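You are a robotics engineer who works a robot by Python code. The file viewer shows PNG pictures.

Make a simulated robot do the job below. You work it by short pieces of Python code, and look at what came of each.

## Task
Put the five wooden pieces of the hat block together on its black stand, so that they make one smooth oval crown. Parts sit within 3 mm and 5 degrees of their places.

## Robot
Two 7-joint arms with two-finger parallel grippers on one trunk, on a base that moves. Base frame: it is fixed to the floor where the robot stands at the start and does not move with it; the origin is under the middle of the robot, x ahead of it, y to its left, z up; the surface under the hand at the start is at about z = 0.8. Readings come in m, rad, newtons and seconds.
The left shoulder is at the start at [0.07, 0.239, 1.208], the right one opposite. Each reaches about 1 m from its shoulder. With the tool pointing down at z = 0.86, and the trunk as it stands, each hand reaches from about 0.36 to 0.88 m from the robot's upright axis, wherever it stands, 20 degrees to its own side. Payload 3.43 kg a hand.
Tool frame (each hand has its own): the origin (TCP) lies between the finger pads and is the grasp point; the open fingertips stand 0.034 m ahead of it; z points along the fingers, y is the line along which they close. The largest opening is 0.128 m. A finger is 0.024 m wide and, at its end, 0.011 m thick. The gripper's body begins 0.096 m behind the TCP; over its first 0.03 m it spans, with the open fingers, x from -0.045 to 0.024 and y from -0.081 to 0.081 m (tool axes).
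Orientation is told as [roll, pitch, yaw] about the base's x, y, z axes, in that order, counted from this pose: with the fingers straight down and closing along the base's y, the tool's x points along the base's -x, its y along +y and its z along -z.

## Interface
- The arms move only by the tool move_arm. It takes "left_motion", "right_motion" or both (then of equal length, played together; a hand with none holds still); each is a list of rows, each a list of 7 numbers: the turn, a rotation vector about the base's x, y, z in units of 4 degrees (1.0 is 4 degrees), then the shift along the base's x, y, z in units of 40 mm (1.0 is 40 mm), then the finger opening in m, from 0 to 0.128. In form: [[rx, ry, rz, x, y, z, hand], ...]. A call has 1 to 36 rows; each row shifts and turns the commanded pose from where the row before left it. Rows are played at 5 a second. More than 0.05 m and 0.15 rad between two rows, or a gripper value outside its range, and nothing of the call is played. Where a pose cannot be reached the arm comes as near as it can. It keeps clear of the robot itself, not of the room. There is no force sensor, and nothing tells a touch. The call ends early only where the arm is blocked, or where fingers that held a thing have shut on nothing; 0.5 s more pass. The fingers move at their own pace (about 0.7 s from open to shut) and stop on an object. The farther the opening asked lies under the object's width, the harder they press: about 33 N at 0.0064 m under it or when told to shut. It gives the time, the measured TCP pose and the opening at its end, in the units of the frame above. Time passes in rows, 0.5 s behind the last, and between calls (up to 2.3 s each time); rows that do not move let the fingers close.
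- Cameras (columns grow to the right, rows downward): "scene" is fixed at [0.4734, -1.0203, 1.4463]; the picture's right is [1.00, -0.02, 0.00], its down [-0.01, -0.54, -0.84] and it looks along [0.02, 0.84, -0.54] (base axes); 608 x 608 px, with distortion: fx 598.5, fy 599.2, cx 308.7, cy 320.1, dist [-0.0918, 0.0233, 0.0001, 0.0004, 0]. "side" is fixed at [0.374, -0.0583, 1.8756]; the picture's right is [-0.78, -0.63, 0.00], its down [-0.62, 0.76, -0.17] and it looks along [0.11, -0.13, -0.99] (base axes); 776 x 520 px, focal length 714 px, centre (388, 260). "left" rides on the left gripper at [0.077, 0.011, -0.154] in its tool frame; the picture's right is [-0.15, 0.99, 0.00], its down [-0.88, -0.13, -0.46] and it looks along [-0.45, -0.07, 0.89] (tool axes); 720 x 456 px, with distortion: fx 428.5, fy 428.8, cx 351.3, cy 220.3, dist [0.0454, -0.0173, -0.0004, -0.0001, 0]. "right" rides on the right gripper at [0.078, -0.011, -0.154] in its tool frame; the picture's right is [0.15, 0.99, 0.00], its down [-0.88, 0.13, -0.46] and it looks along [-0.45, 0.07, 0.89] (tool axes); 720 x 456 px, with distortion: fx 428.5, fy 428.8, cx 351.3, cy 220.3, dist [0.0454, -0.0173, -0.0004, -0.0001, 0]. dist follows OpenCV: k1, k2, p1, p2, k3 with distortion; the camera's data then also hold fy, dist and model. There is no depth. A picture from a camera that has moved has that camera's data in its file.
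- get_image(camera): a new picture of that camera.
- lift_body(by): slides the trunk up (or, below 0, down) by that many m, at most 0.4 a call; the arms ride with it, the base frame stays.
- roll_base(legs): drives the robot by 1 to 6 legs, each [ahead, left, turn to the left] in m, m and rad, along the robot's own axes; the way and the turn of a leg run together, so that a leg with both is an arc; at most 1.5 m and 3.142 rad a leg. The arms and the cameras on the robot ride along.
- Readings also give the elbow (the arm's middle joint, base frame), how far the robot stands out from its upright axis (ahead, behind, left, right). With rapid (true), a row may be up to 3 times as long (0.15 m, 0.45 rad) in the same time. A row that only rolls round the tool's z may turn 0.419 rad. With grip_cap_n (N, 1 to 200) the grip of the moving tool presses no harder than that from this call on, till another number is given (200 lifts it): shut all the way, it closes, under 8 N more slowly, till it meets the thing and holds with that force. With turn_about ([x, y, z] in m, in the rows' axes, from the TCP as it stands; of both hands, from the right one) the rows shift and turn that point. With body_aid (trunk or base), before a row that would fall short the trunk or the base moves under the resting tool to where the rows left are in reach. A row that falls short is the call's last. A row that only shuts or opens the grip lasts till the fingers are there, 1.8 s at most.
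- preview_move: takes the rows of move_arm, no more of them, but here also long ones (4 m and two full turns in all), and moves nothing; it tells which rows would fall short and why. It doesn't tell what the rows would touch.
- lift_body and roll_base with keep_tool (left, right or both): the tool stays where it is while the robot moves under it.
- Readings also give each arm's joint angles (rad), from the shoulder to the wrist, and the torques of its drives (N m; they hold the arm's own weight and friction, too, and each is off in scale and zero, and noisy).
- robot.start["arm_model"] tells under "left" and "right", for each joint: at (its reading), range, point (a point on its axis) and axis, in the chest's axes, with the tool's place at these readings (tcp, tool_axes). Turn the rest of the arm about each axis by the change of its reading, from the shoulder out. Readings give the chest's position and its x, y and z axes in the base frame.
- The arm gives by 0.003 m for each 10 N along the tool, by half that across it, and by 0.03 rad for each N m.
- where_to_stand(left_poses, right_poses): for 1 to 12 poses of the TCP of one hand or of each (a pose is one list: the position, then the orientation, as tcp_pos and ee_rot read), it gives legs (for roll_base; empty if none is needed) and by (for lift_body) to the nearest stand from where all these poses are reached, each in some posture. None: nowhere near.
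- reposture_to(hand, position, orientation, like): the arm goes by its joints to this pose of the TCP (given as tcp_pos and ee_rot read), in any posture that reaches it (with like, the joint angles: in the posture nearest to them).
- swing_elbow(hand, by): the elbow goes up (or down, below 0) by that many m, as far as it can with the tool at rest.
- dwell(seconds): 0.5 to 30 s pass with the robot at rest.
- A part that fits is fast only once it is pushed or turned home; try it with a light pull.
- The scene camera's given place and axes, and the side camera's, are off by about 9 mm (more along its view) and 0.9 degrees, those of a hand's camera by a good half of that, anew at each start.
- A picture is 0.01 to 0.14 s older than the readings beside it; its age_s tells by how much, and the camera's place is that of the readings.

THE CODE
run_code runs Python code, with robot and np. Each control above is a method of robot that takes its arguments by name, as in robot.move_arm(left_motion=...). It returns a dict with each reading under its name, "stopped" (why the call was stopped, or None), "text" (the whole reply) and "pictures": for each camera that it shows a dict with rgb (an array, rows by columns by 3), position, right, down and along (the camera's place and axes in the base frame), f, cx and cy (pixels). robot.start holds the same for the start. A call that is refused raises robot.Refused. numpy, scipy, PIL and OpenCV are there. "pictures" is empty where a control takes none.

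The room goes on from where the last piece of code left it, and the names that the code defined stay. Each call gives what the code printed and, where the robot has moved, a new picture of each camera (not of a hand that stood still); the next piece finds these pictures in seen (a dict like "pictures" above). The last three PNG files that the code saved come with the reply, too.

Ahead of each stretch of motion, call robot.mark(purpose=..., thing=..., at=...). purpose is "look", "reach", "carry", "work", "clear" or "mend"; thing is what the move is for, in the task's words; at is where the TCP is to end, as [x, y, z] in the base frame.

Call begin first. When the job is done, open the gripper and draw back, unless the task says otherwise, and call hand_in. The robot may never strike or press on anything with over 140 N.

Request:
begin()

```text
The code runs in /workdir/runs/start0.
clock: 0.0
left_tcp_pos: [0.7121, 0.0266, 1.1137]
left_ee_rot: [0.0, -0.002, 0.001]
left_gripper_width: 0.1282
left_joint angles: [1.916, 0.154, -1.824, 1.108, -1.182, 1.552, -2.232]
left_joint torques: [26.39, -0.38, 5.98, -3.69, -0.12, 0.13, -0.3]
left_elbow: [0.4746, 0.273, 1.3473]
right_tcp_pos: [0.4539, -0.3981, 1.0667]
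right_ee_rot: [0.002, 0.0, -0.002]
right_gripper_width: 0.1277
right_joint angles: [-0.517, 2.051, 0.543, 2.175, -1.241, 1.316, -2.332]
right_joint torques: [15.02, 15.94, 6.75, -4.9, 0.02, 0.1, -0.06]
right_elbow: [0.202, -0.6133, 1.3797]
trunk travel left (down, up): [-0.688, 0.252]
robot x, y, heading: [0.003, 0.0024, -0.002]
stands out: [0.767, 0.299, 0.354, 0.701]
chest position: [0.0049, -0.002, 1.2073]
chest axes: [[1.0, 0.0, -0.004], [0.0, 1.0, 0.0016], [0.004, -0.0016, 1.0]]
at 0 s; pictures: scene, right, left, side
```

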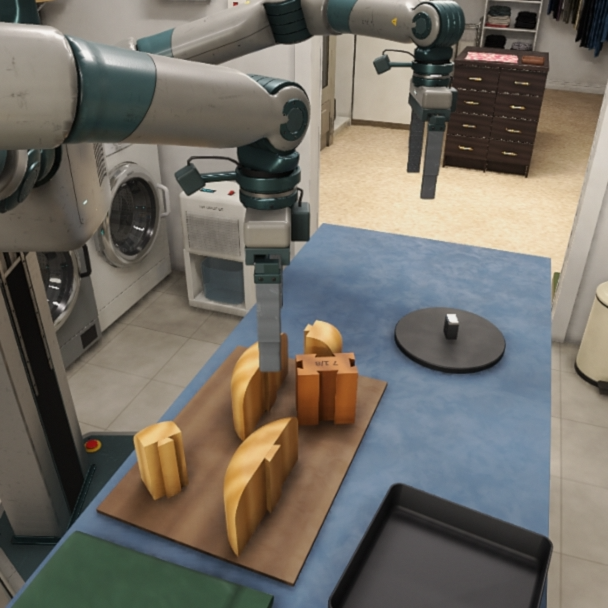

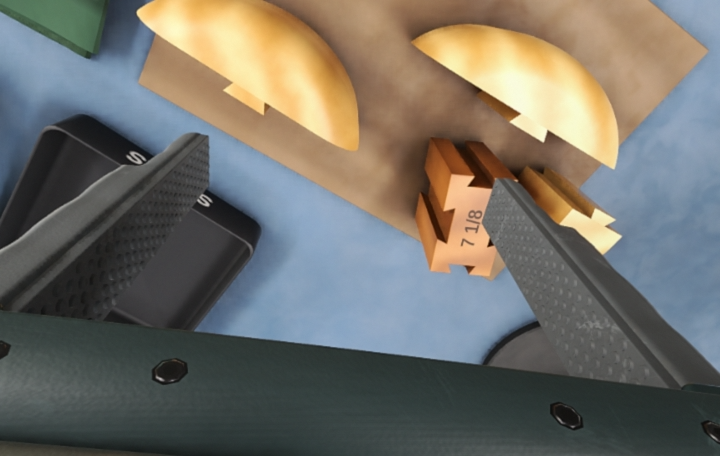

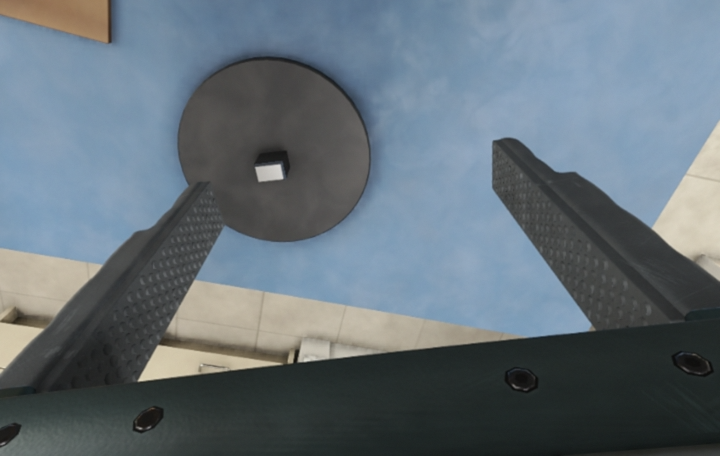

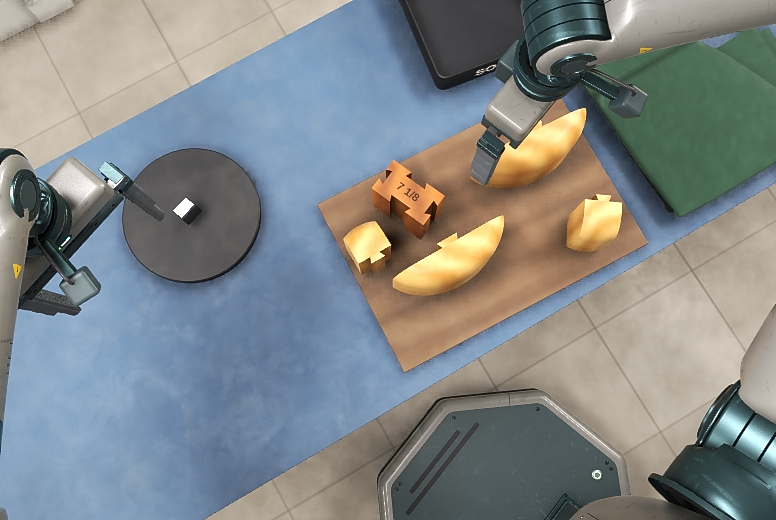

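```python
import cv2, json
from PIL import Image
S=robot.start
print(S.keys())
P0=S['pictures']
for k,v in P0.items():
    print(k,{a:(b if a!='rgb' else b.shape) for a,b in v.items()})
def crop(p,x0,y0,x1,y1,s,name):
    im=Image.fromarray(p['rgb'][y0:y1,x0:x1]).resize(((x1-x0)*s,(y1-y0)*s),Image.LANCZOS); im.save(name)
crop(P0['side'],310,90,660,380,4,'a.png')
crop(P0['scene'],90,290,400,590,4,'b.png')
crop(P0['right'],380,0,660,300,4,'c.png')
print(S['arm_model'])
```

```text
dict_keys(['stopped', 'text', 'clock', 'left_tcp_pos', 'left_ee_rot', 'left_gripper_width', 'left_joint angles', 'left_joint torques', 'left_elbow', 'right_tcp_pos', 'right_ee_rot', 'right_gripper_width', 'right_joint angles', 'right_joint torques', 'right_elbow', 'trunk travel left (down, up)', 'robot x, y, heading', 'stands out', 'chest position', 'chest axes', 'pictures', 'arm_model'])
scene {'position': array([ 0.4734, -1.0203,  1.4463]), 'right': array([ 0.9997, -0.0248,  0.    ]), 'down': array([-0.0133, -0.5363, -0.8439]), 'along': array([ 0.0209,  0.8437, -0.5365]), 'f': 598.5, 'cx': 308.7, 'cy': 320.1, 'fy': 599.2, 'dist': array([-0.0918,  0.0233,  0.0001,  0.0004,  0.    ]), 'model': 'radial', 'age_s': 0.122, 'rgb': (608, 608, 3)}
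right {'position': array([ 0.3764, -0.409 ,  1.2214]), 'right': array([-1.455e-01,  9.894e-01,  9.000e-04]), 'down': array([0.8805, 0.129 , 0.4561]), 'along': array([ 0.4511,  0.0671, -0.89  ]), 'f': 428.5, 'cx': 351.3, 'cy': 220.3, 'fy': 428.8, 'dist': array([ 0.0454, -0.0173, -0.0004, -0.0001,  0.    ]), 'model': 'radial', 'age_s': 0.125, 'rgb': (456, 720, 3)}
left {'position': array([0.6361, 0.0359, 1.2669]), 'right': array([ 1.447e-01,  9.895e-01, -1.000e-04]), 'down': array([ 0.881 , -0.1288,  0.4554]), 'along': array([ 0.4505, -0.066 , -0.8904]), 'f': 428.5, 'cx': 351.3, 'cy': 220.3, 'fy': 428.8, 'dist': array([ 0.0454, -0.0173, -0.0004, -0.0001,  0.    ]), 'model': 'radial', 'age_s': 0.13, 'rgb': (456, 720, 3)}
side {'position': array([ 0.374 , -0.0583,  1.8756]), 'right': array([-0.7751, -0.6318,  0.    ]), 'down': array([-0.6225,  0.7636, -0.1712]), 'along': array([ 0.1082, -0.1327, -0.9852]), 'f': 714.3, 'cx': 388.0, 'cy': 260.0, 'age_s': 0.106, 'rgb': (520, 776, 3)}
{'left': {'at': [1.91637, 0.15376, -1.82369, 1.10828, -1.18072, 1.55177, -2.23263], 'range': [[-1.15192, 2.96706], [-0.40143, 2.56563], [-2.56563, 2.56563], [0.03491, 2.51327], [-2.86234, 2.86234], [-2.00713, 2.00713], [-3.00197, 3.00197]], 'point': [[0.0652, 0.1652, 0.0004], [0.0652, 0.2414, 0.0002], [0.1845, 0.2611, 0.0437], [0.4703, 0.276, 0.1391], [0.5604, 0.2095, 0.1503], [0.7013, 0.0292, 0.1474], [0.7017, 0.029, 0.0924]], 'axis': [[0.0, -1.0, 0.0016], [-0.3424, 0.0015, 0.9395], [-0.9285, -0.1536, -0.3382], [0.2956, 0.2457, -0.9232], [-0.6156, 0.788, 0.0127], [0.7881, 0.6156, 0.0043], [-0.0073, 0.0024, 1.0]], 'slides': [False, False, False, False, False, False, False], 'tcp': [0.7031, 0.0286, -0.0886], 'tool_axes': [[-1.0, -0.0012, -0.0073], [-0.0012, 1.0, -0.0024], [0.0073, -0.0024, -1.0]]},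 'right': {'at': [-0.51627, 2.05146, 0.54227, 2.17538, -1.24093, 1.31685, -2.33141], 'range': [[-1.15192, 2.96706], [-0.40143, 2.56563], [-2.56563, 2.56563], [0.03491, 2.51327], [-2.86234, 2.86234], [-2.00713, 2.00713], [-3.00197, 3.00197]], 'point': [[0.0652, -0.1613, 0.0009], [0.0652, -0.2375, 0.001], [0.0943, -0.3514, 0.053], [0.194, -0.6093, 0.1736], [0.2902, -0.5532, 0.1574], [0.4436, -0.393, 0.1007], [0.444, -0.3931, 0.0457]], 'axis': [[0.0, -1.0, 0.0016], [-0.8716, 0.0008, 0.4902], [0.2266, -0.886, 0.4045], [-0.0776, 0.3975, 0.9143], [0.6699, 0.7, -0.2475], [-0.7237, 0.6901, -0.0072], [0.0079, -0.0022, -1.0]], 'slides': [False, False, False, False, False, False, False], 'tcp': [0.4454, -0.3935, -0.1353], 'tool_axes': [[-1.0, 0.001, -0.0079], [0.001, 1.0, -0.0022], [0.0079, -0.0022, -1.0]]}}
at 0 s; pictures: a.png, b.png, c.png
```

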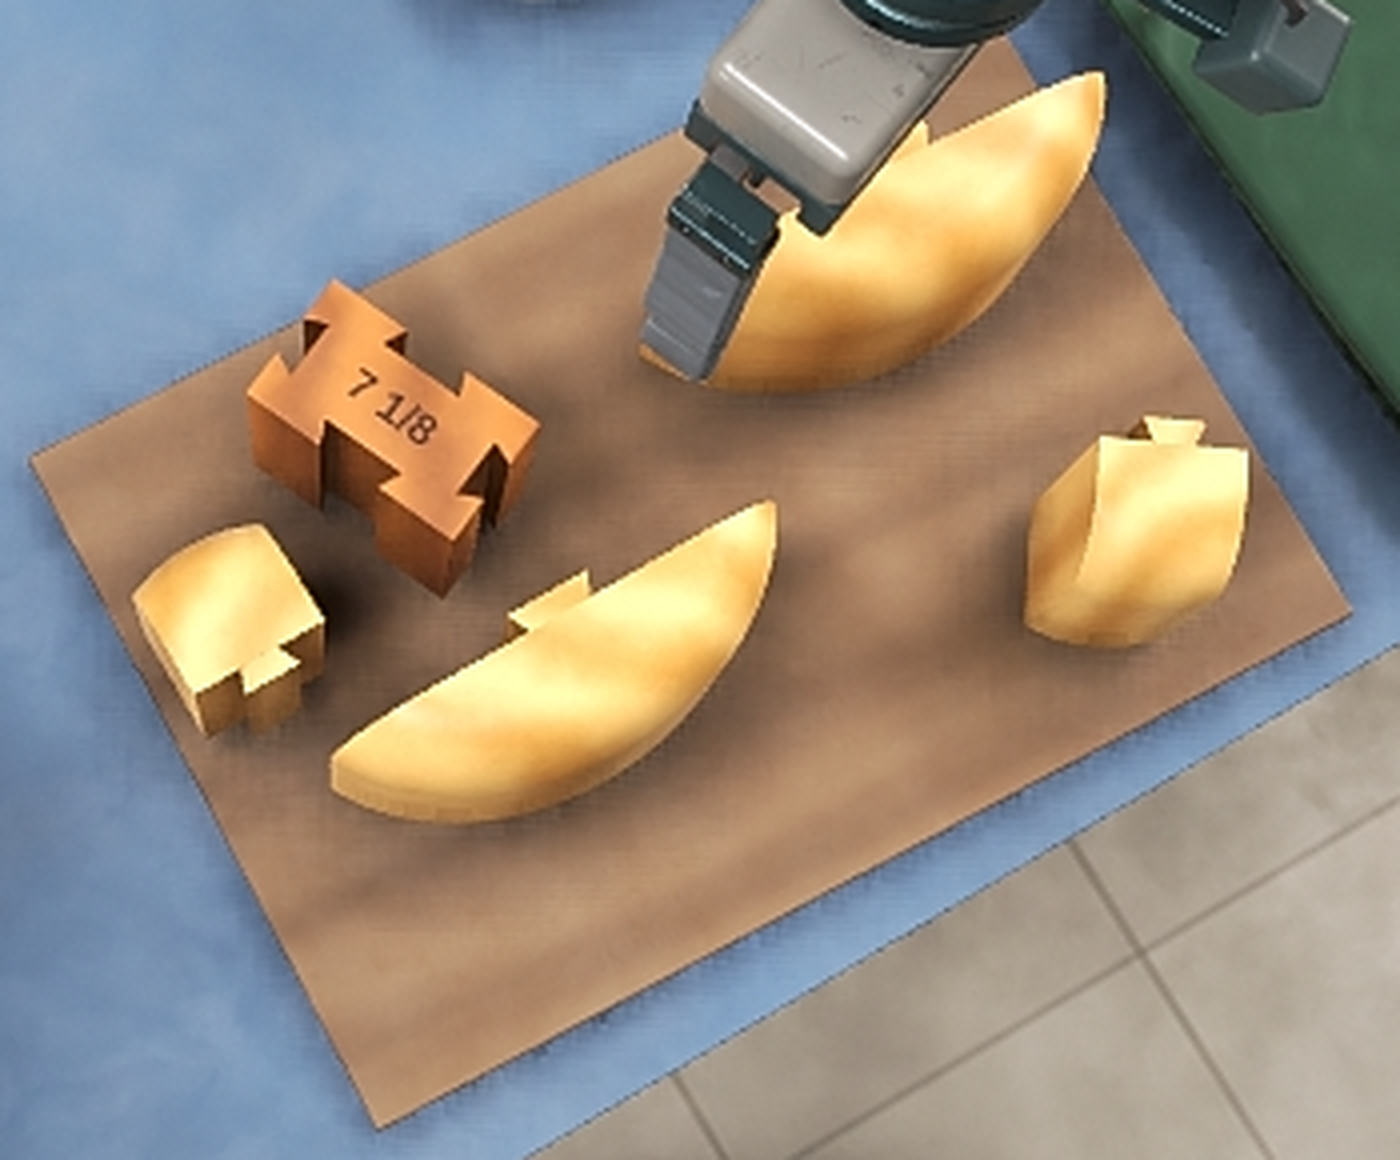

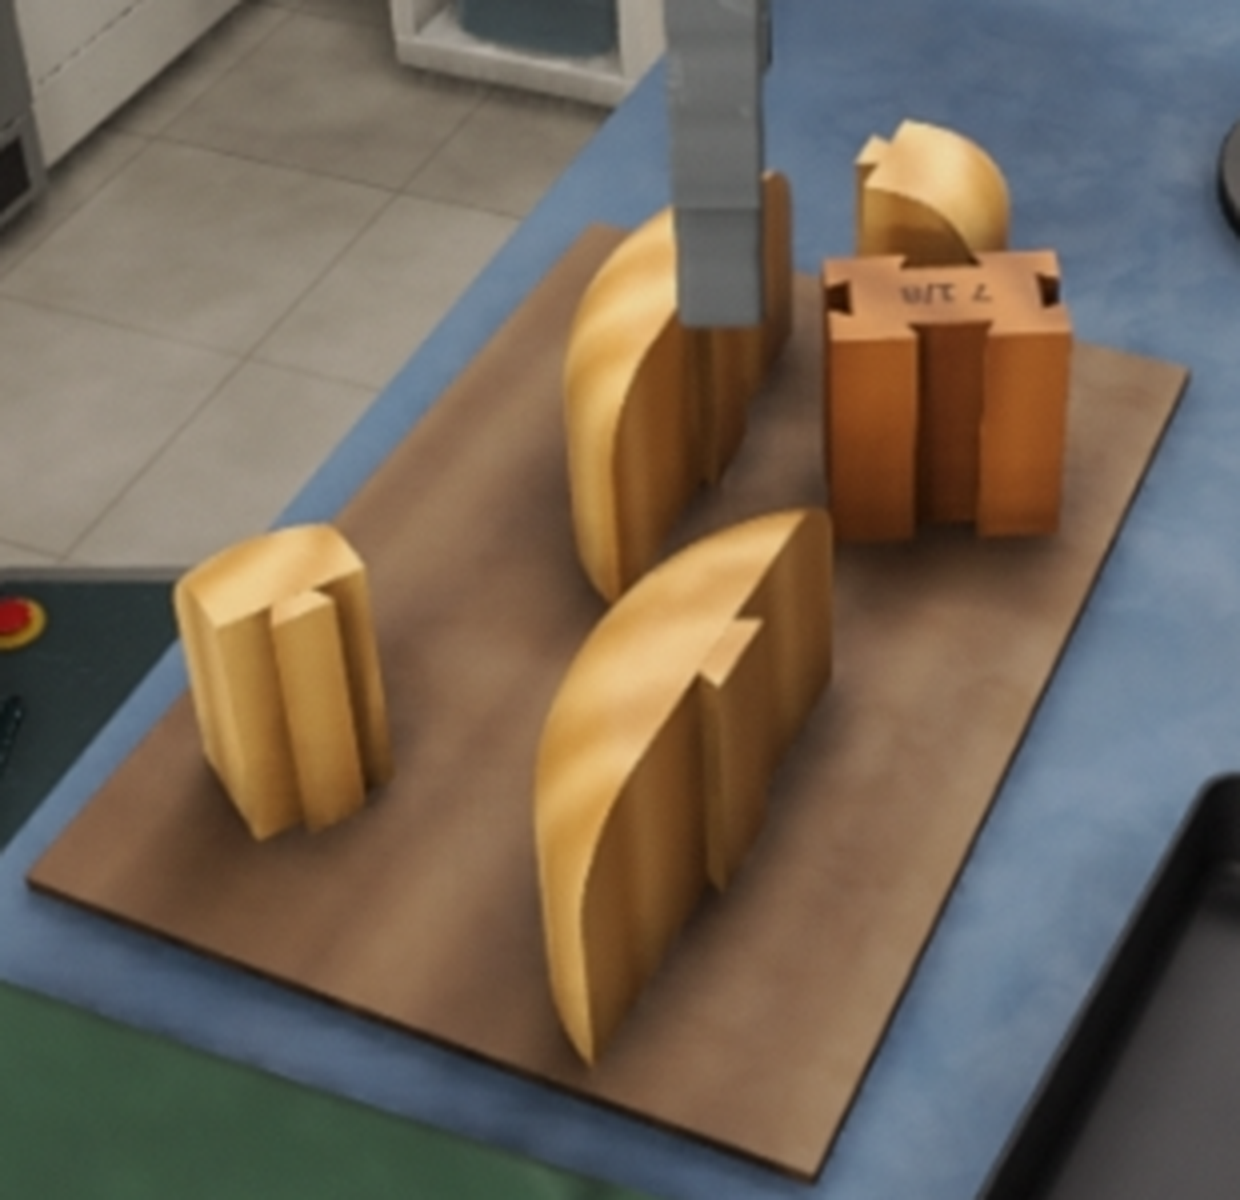

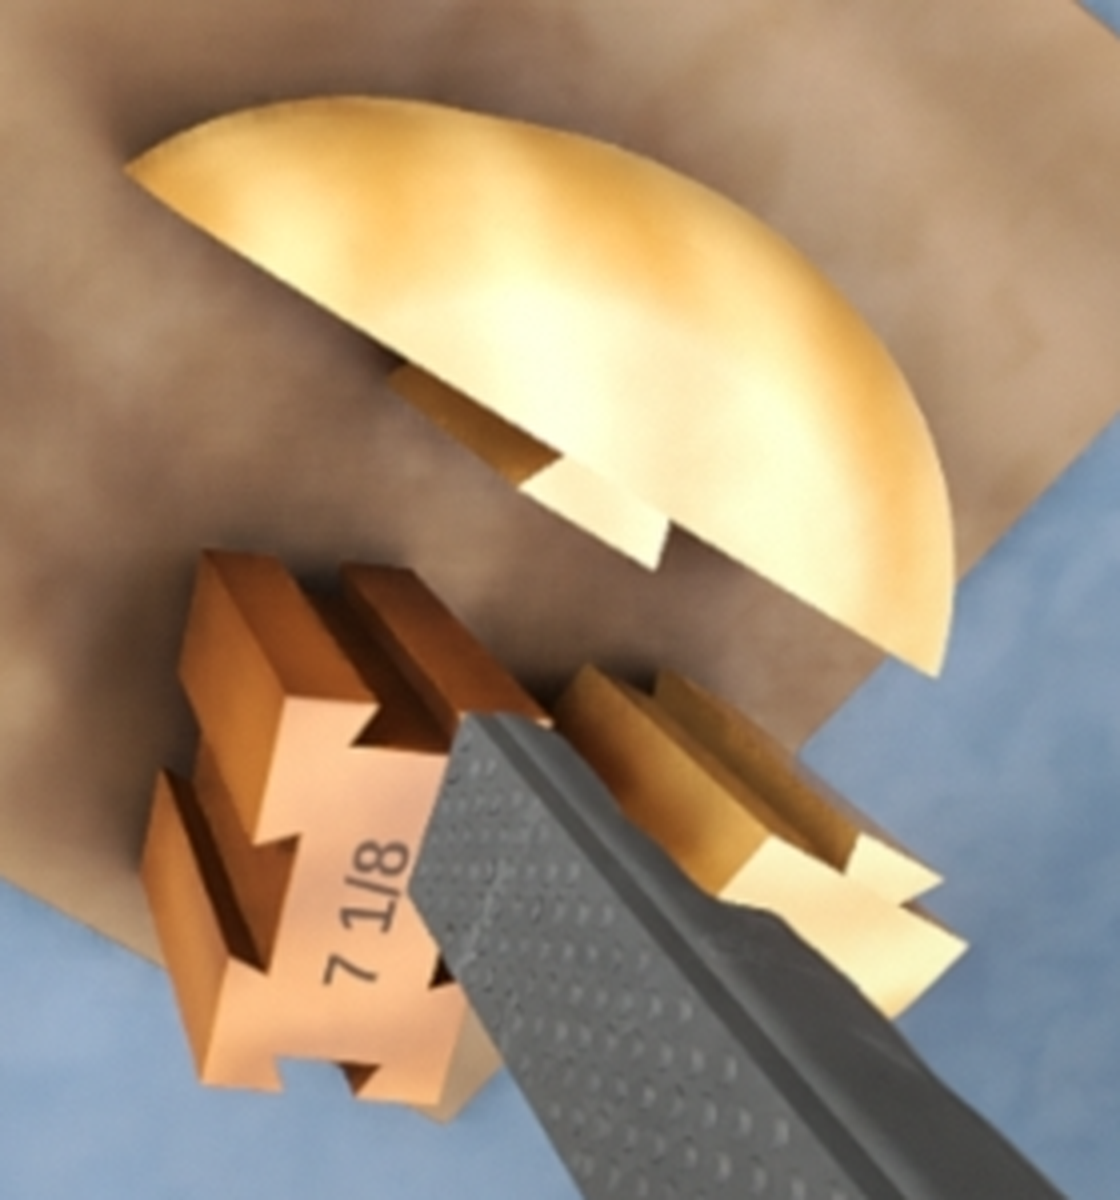

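```python
crop(P0['side'],110,135,280,295,7,'a.png')
crop(P0['scene'],385,290,515,385,9,'b.png')
crop(P0['left'],165,45,385,250,6,'c.png')
```

```text
at 0 s; pictures: a.png, b.png, c.png
```

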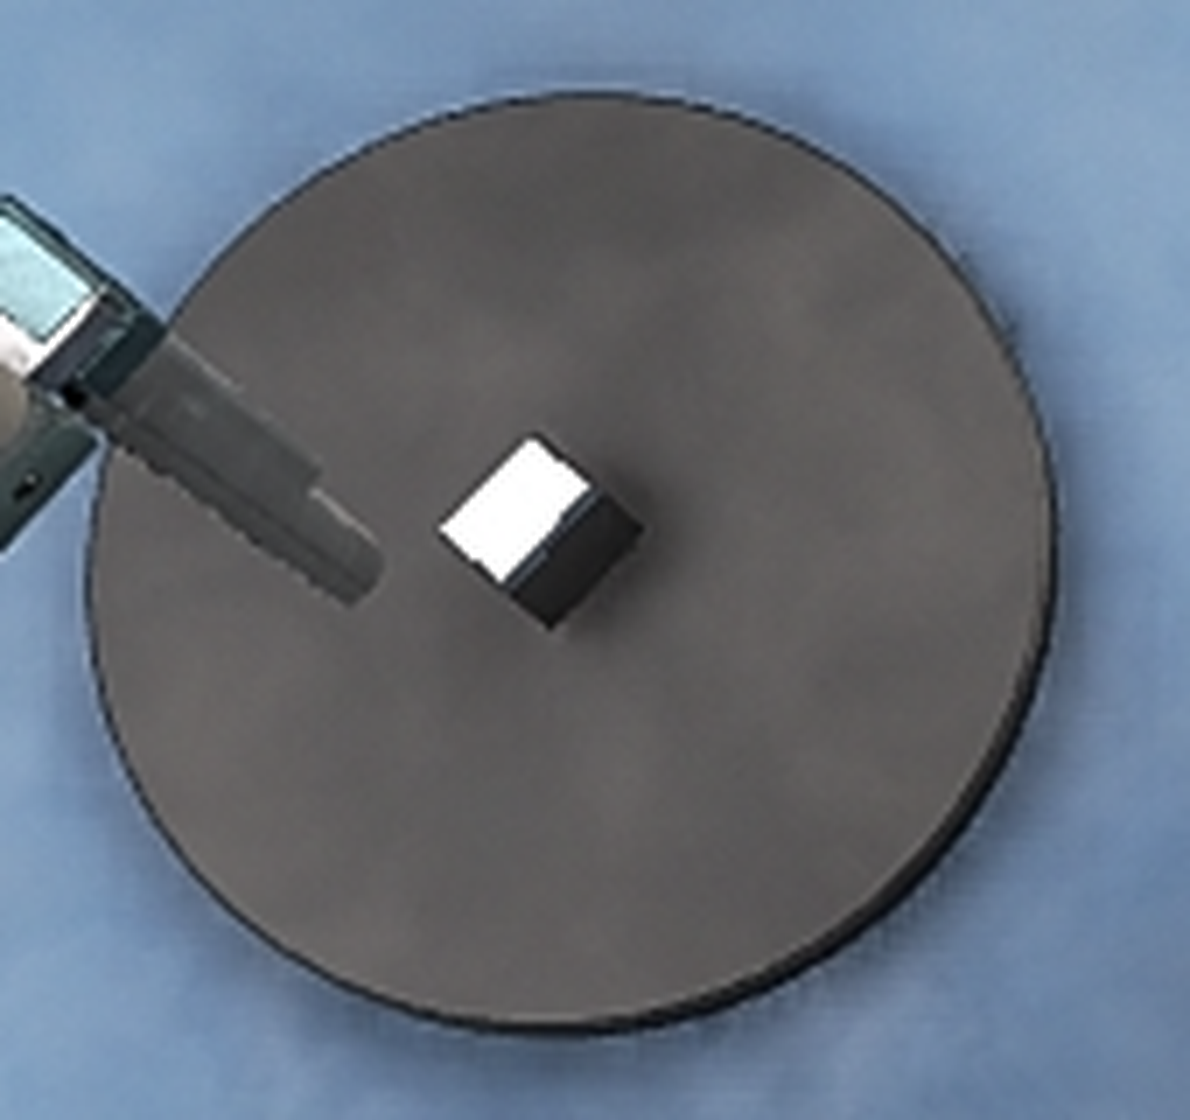

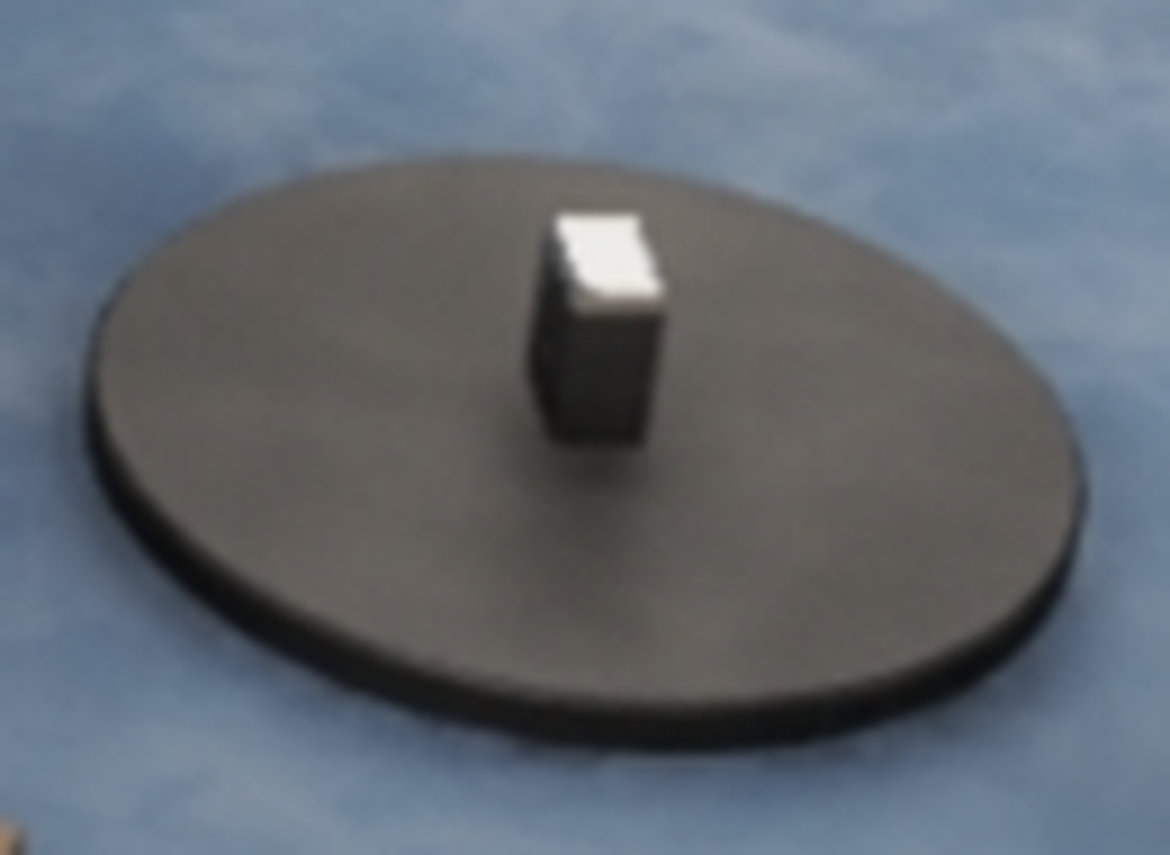

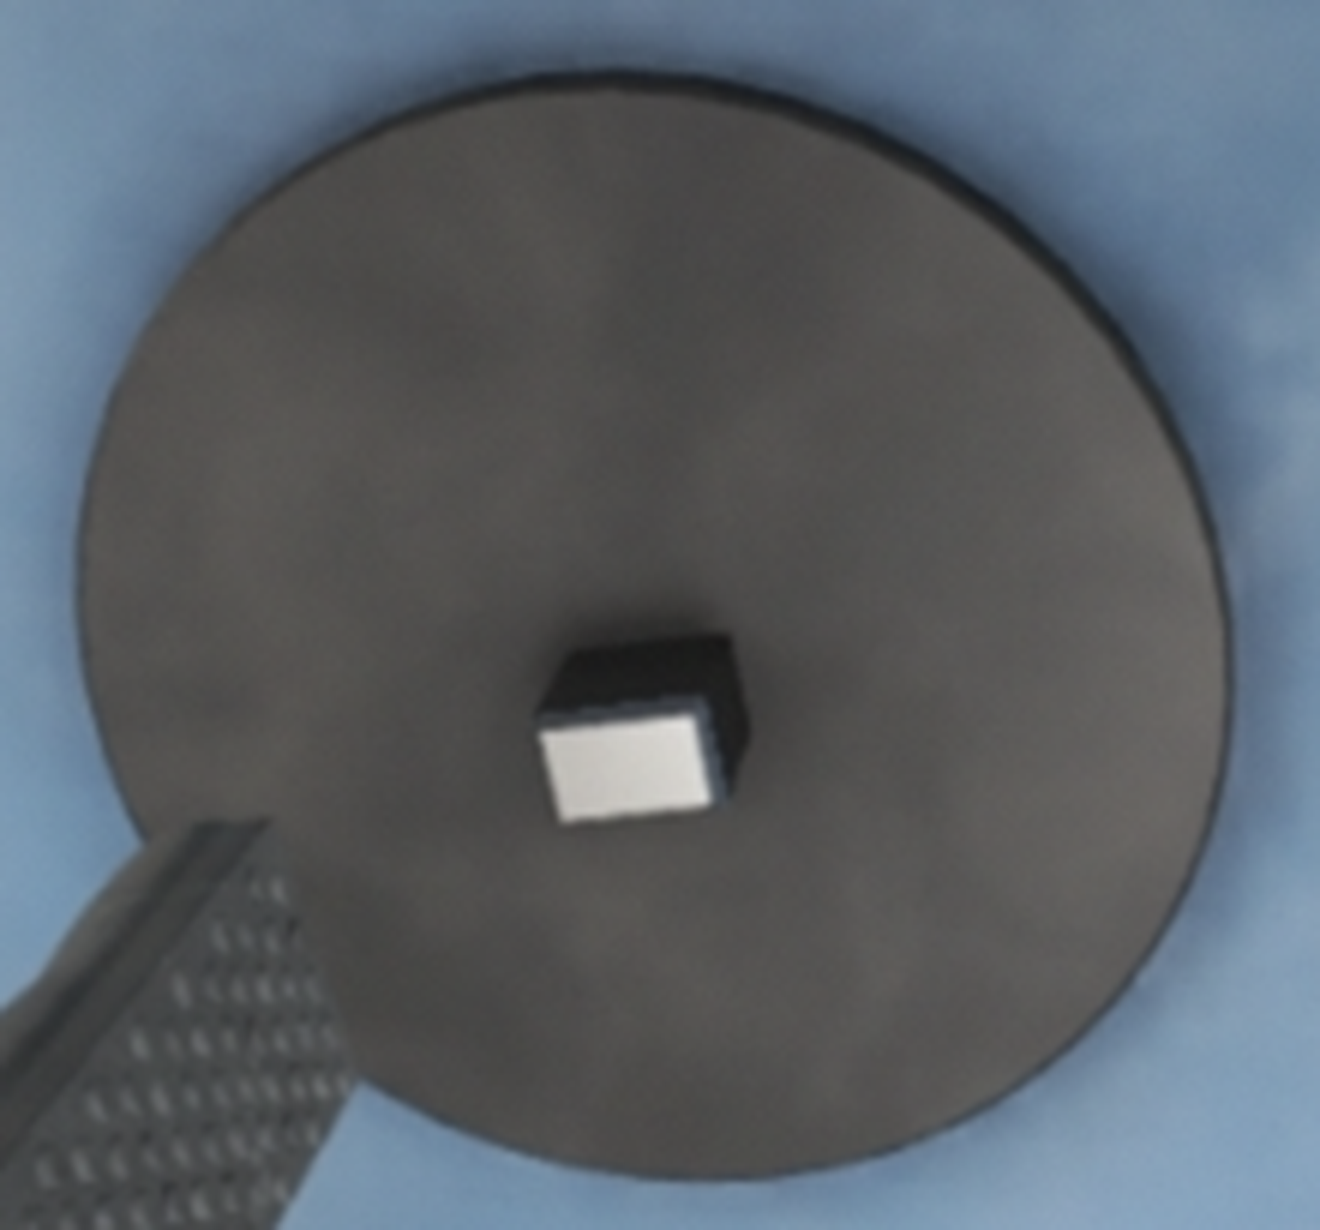

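```python
from PIL import ImageDraw
def crop(p,x0,y0,x1,y1,s,name,step=10,pts=None,lines=None,gamma=1.0):
    a=p['rgb'][y0:y1,x0:x1]
    if gamma!=1.0: a=(255*(a/255.)**gamma).astype(np.uint8)
    im=Image.fromarray(a).resize(((x1-x0)*s,(y1-y0)*s),Image.BICUBIC)
    d=ImageDraw.Draw(im)
    for x in range((x0//step+1)*step,x1,step):
        d.line([((x-x0)*s,0),((x-x0)*s,8)],fill=(255,0,0)); d.text(((x-x0)*s+2,8),str(x),fill=(255,0,0))
    for y in range((y0//step+1)*step,y1,step):
        d.line([(0,(y-y0)*s),(8,(y-y0)*s)],fill=(255,0,0)); d.text((10,(y-y0)*s-5),str(y),fill=(255,0,0))
    if lines is not None:
        for L in lines:
            col=(0,255,0)
            if isinstance(L,tuple): L,col=L
            d.line([((u-x0)*s,(v-y0)*s) for u,v in L],fill=col,width=1)
    if pts is not None:
        for u,v in pts:
            X,Y=(u-x0)*s,(v-y0)*s
            d.line([(X-4,Y),(X+4,Y)],fill=(0,0,255)); d.line([(X,Y-4),(X,Y+4)],fill=(0,0,255))
    im.save(name)
crop(P0['side'],335,150,455,280,10,'a.png')
crop(P0['scene'],280,310,380,440,10,'b.png')
crop(P0['right'],405,130,545,285,9,'c.png')
```

```text
at 0 s; pictures: a.png, b.png, c.png
```

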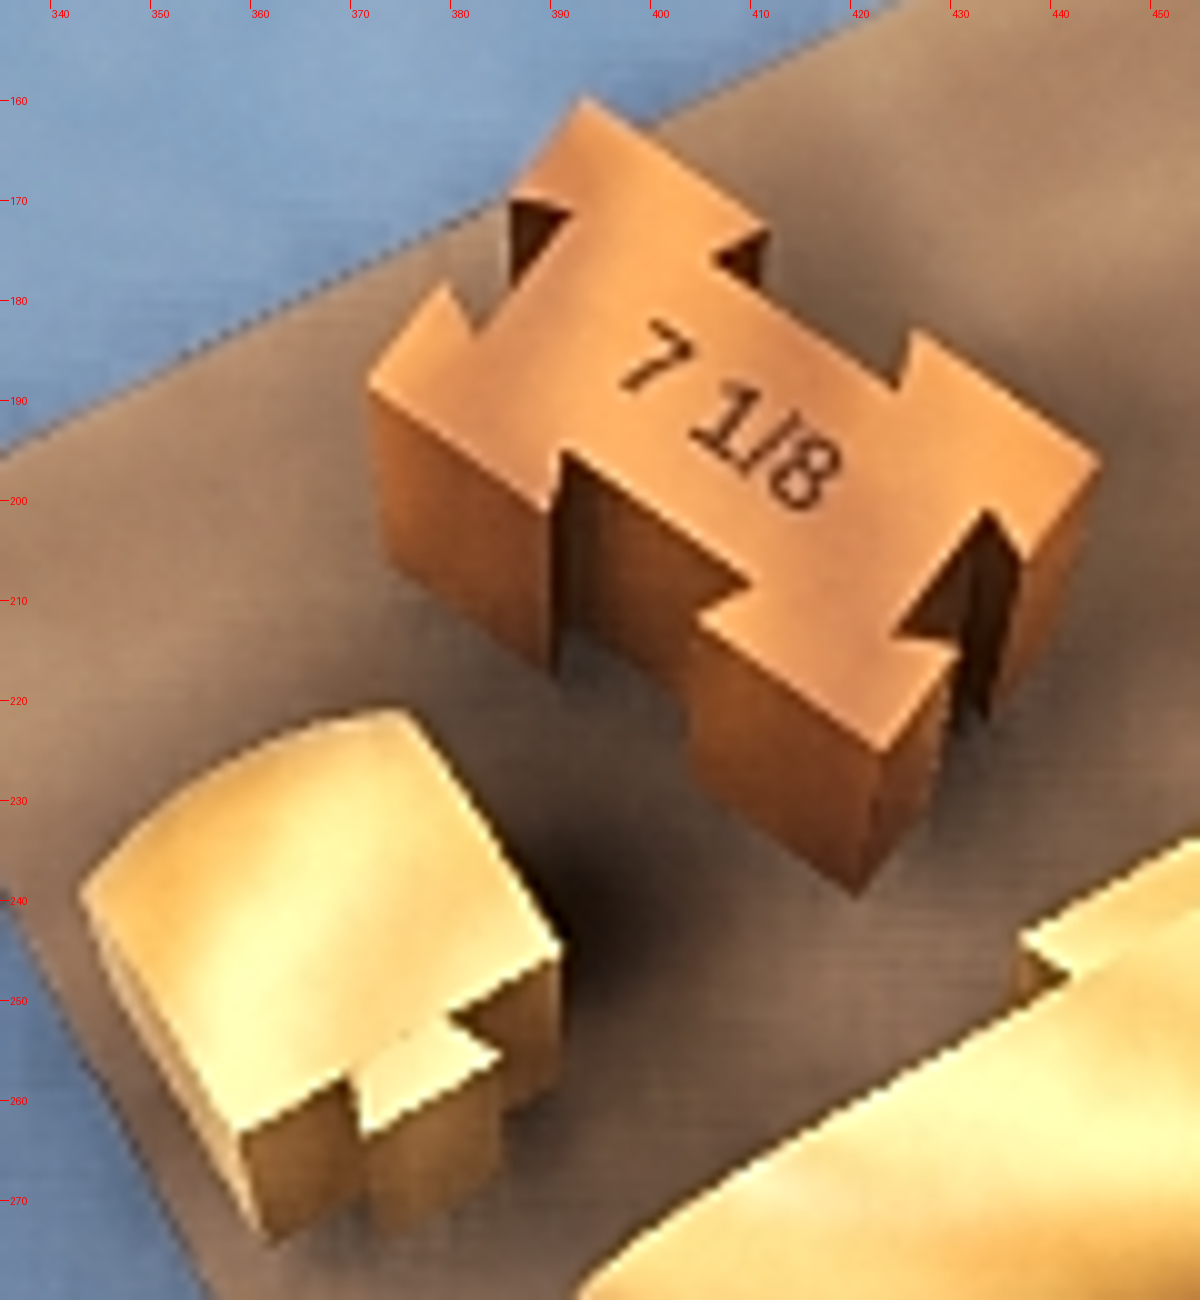

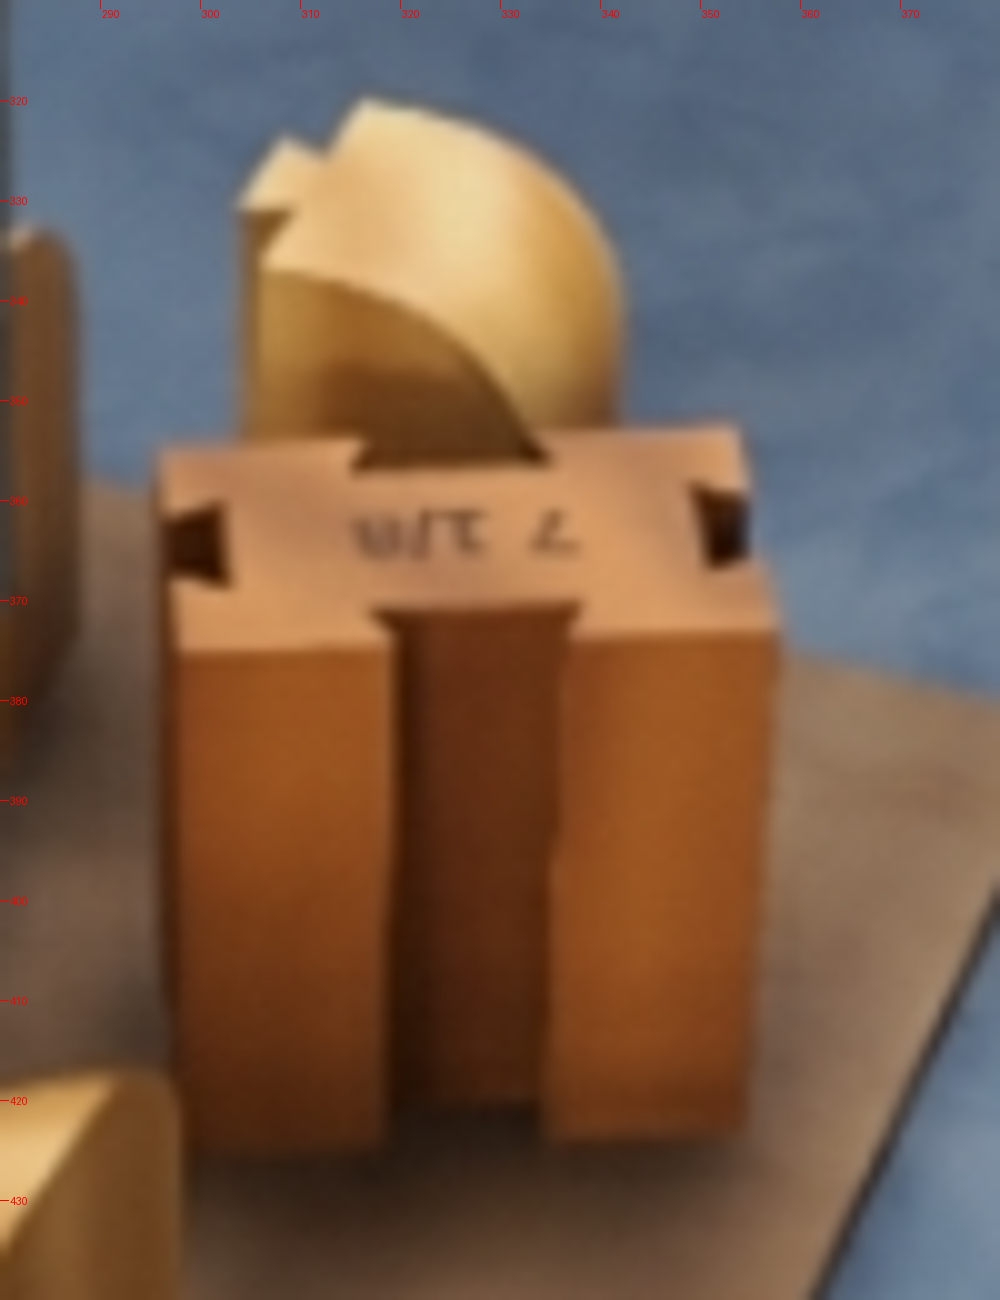

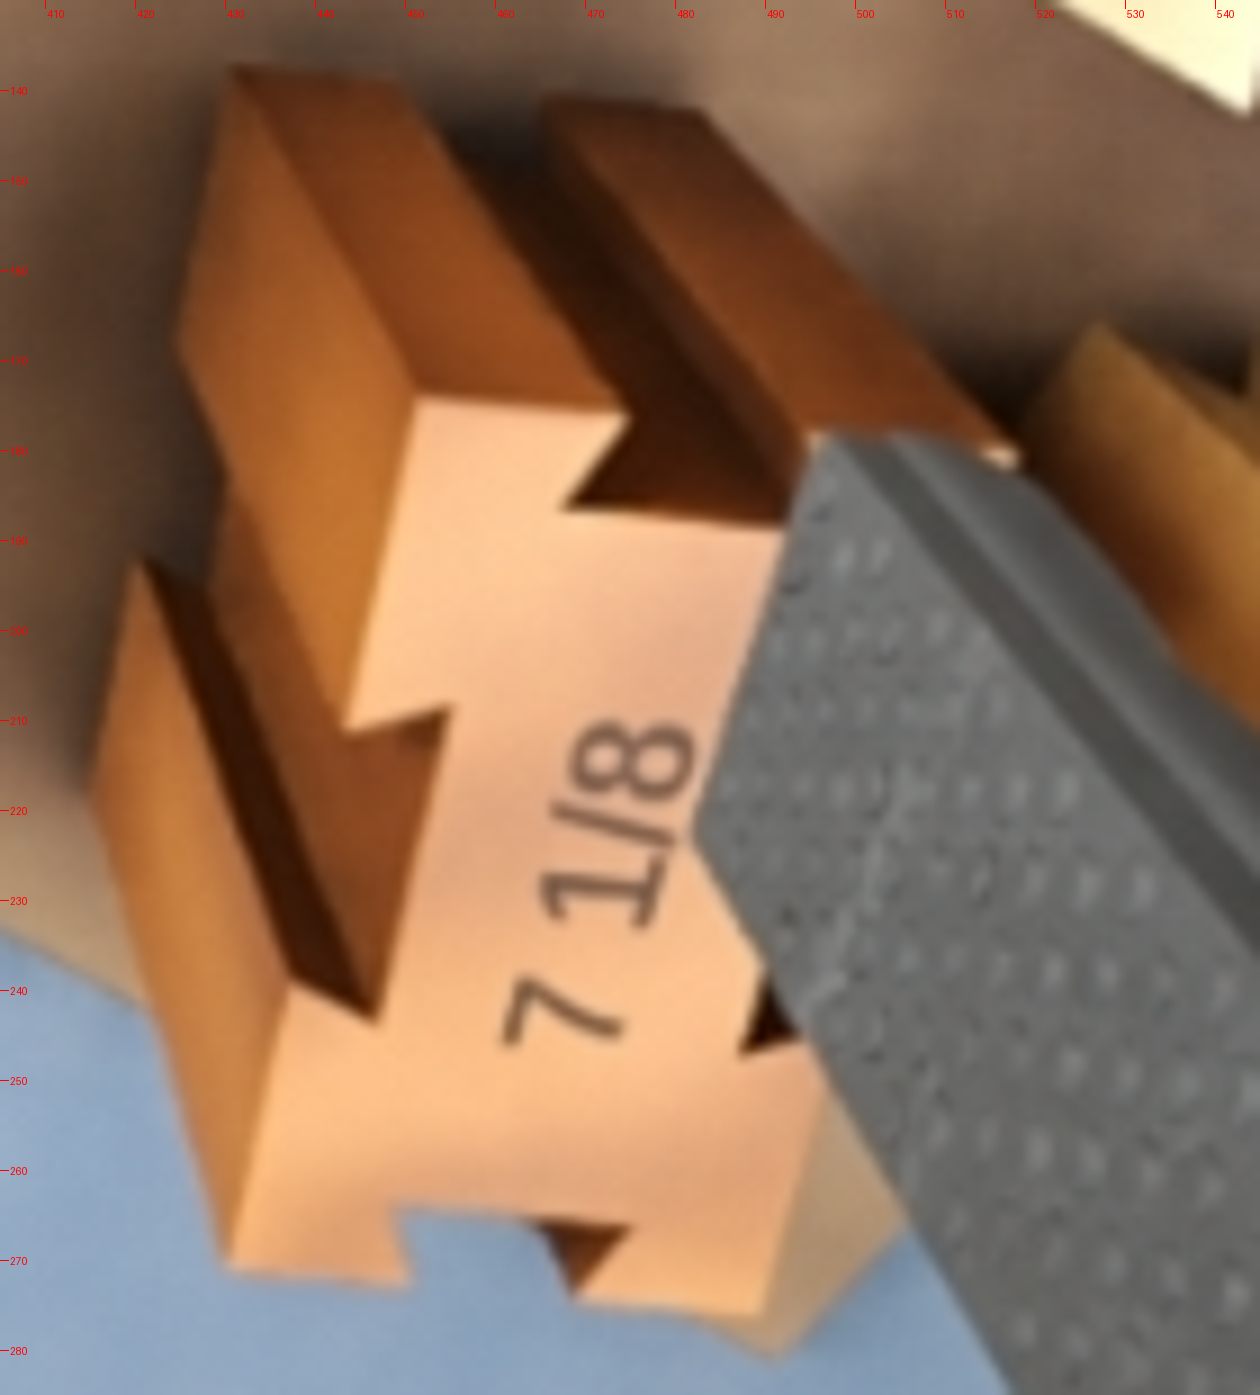

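```python
crop(P0['side'],520,95,660,265,8,'a.png')
crop(P0['scene'],90,400,310,590,6,'b.png')
crop(P0['right'],125,0,375,165,6,'c.png')
```

```text
at 0 s; pictures: a.png, b.png, c.png
```

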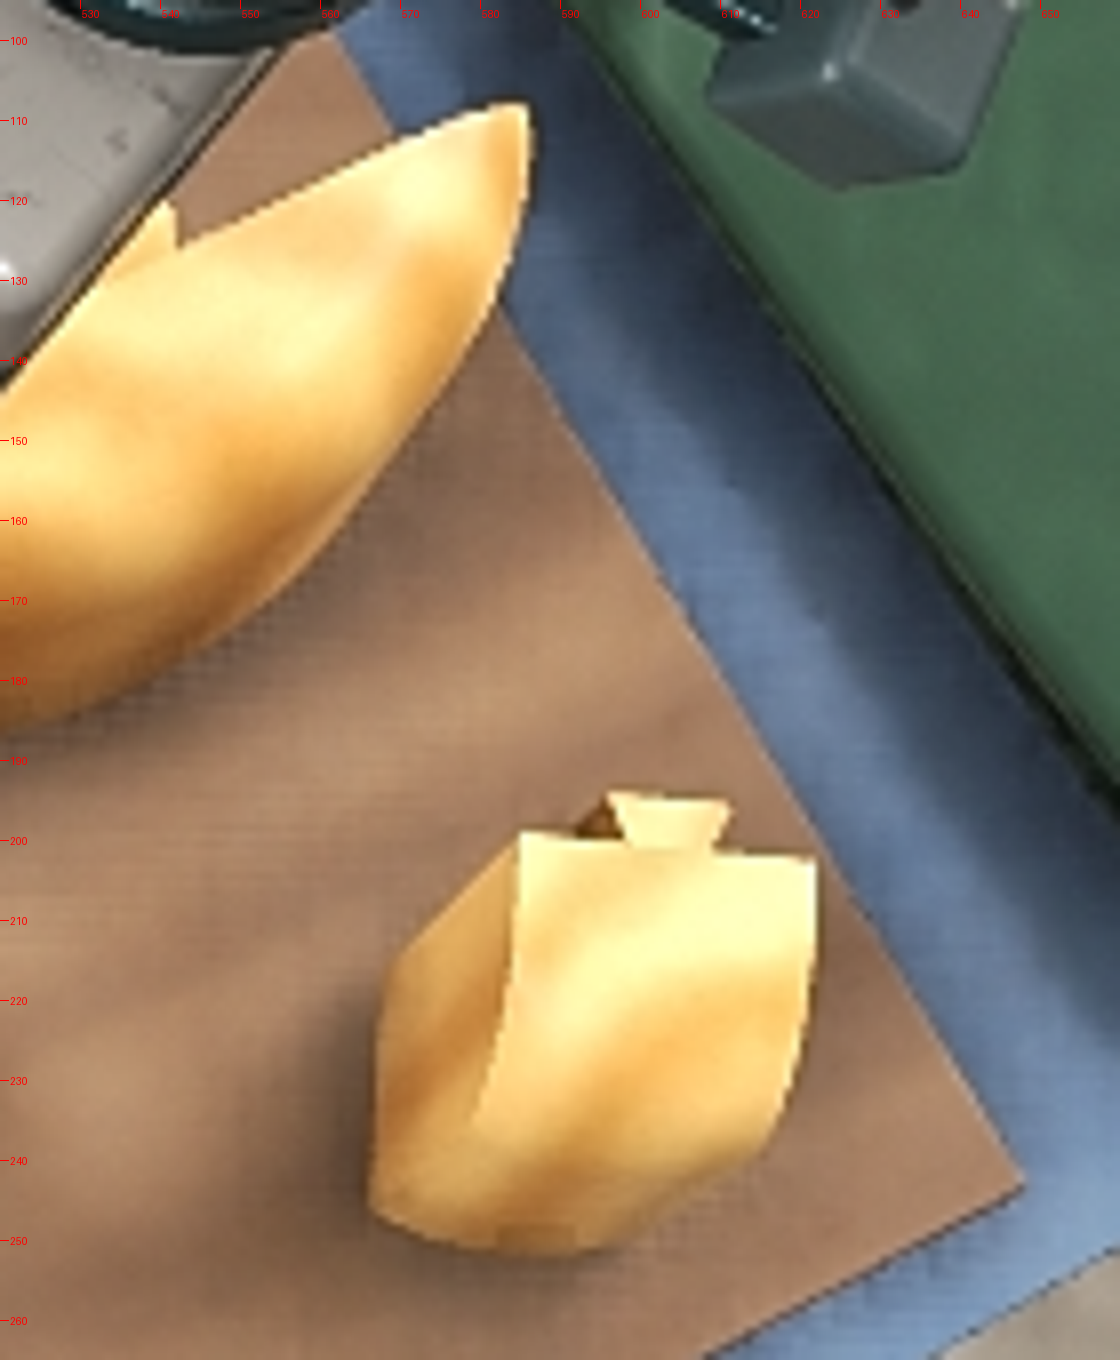

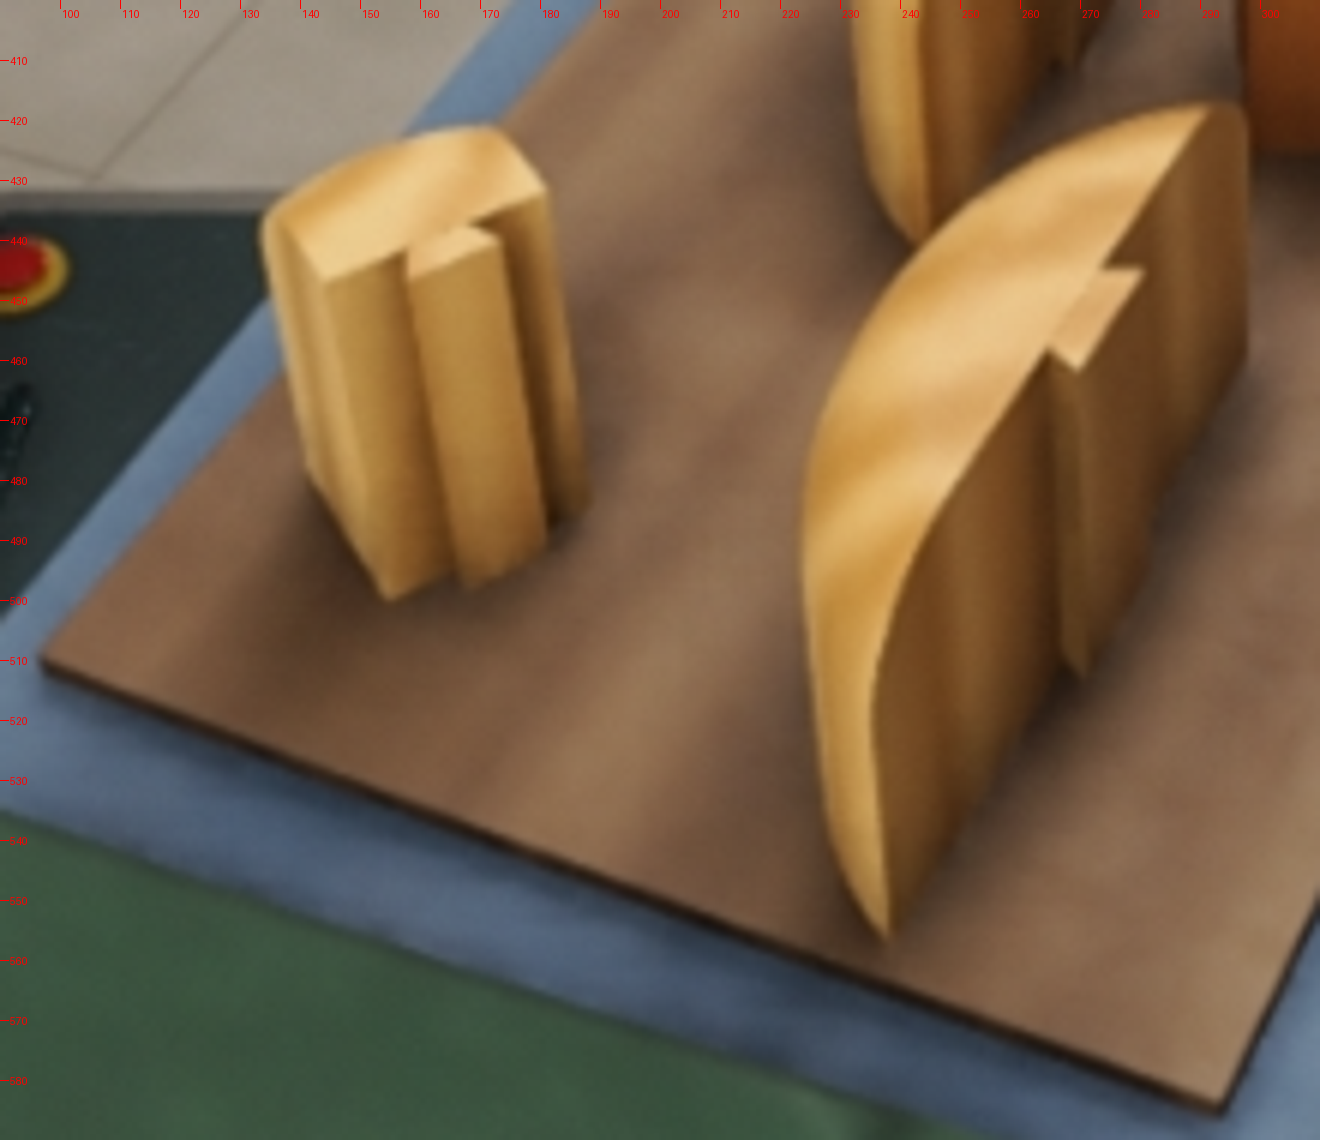

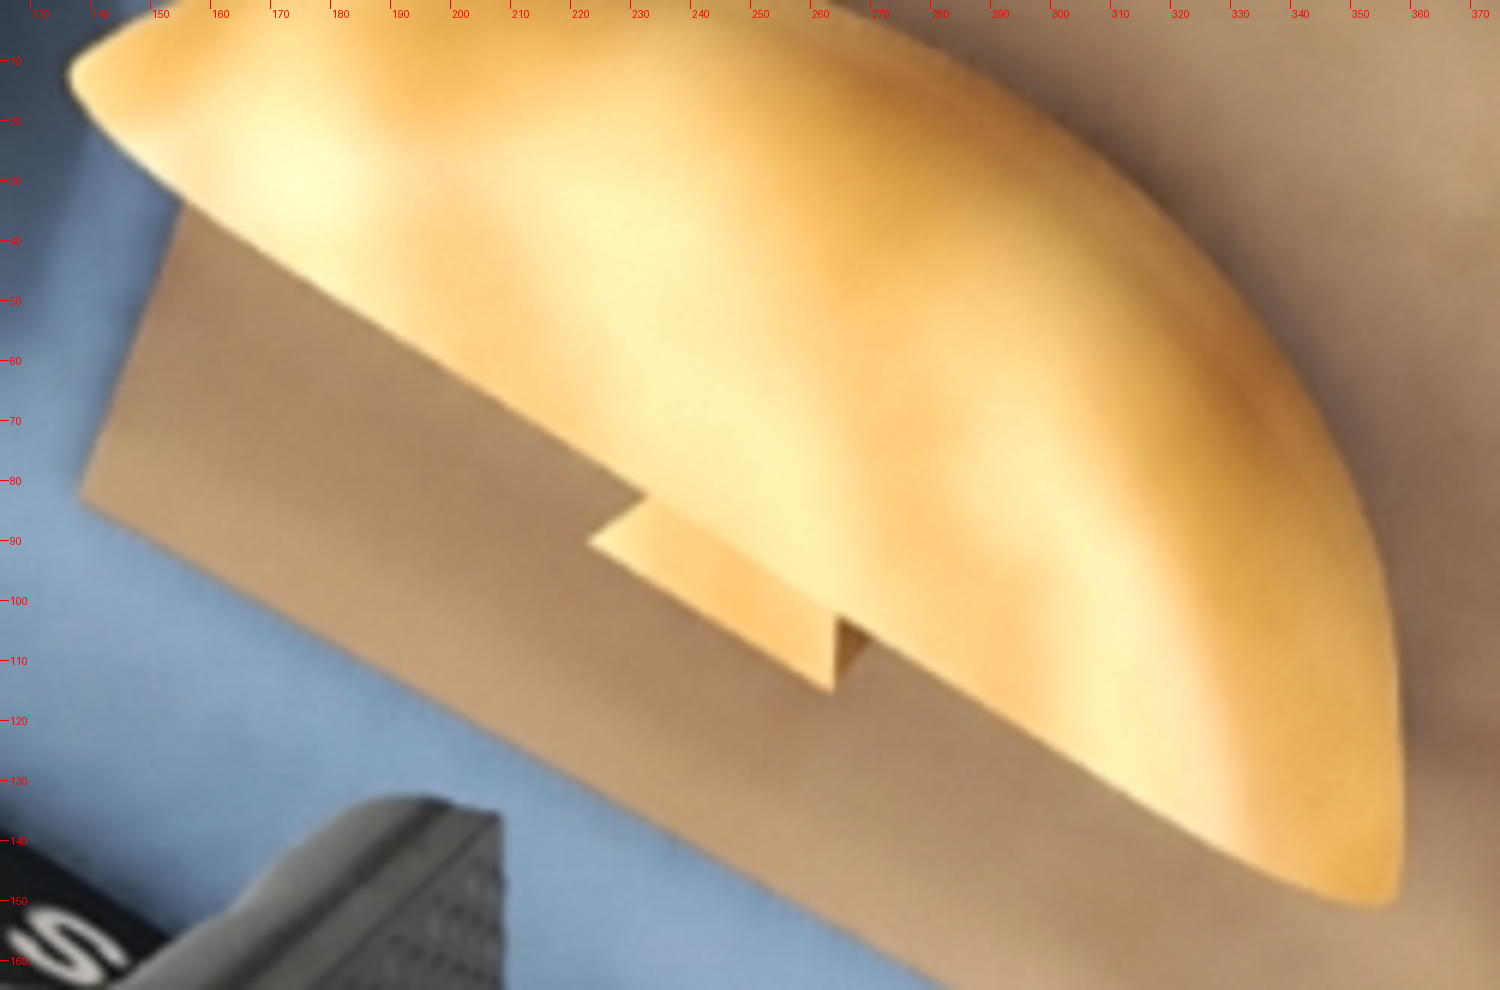

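```python
crop(P0['side'],310,195,520,380,7,'a.png')
crop(P0['right'],400,10,720,265,5,'b.png')
crop(P0['left'],235,135,305,195,16,'c.png',gamma=0.7)
```

```text
at 0 s; pictures: a.png, b.png, c.png
```

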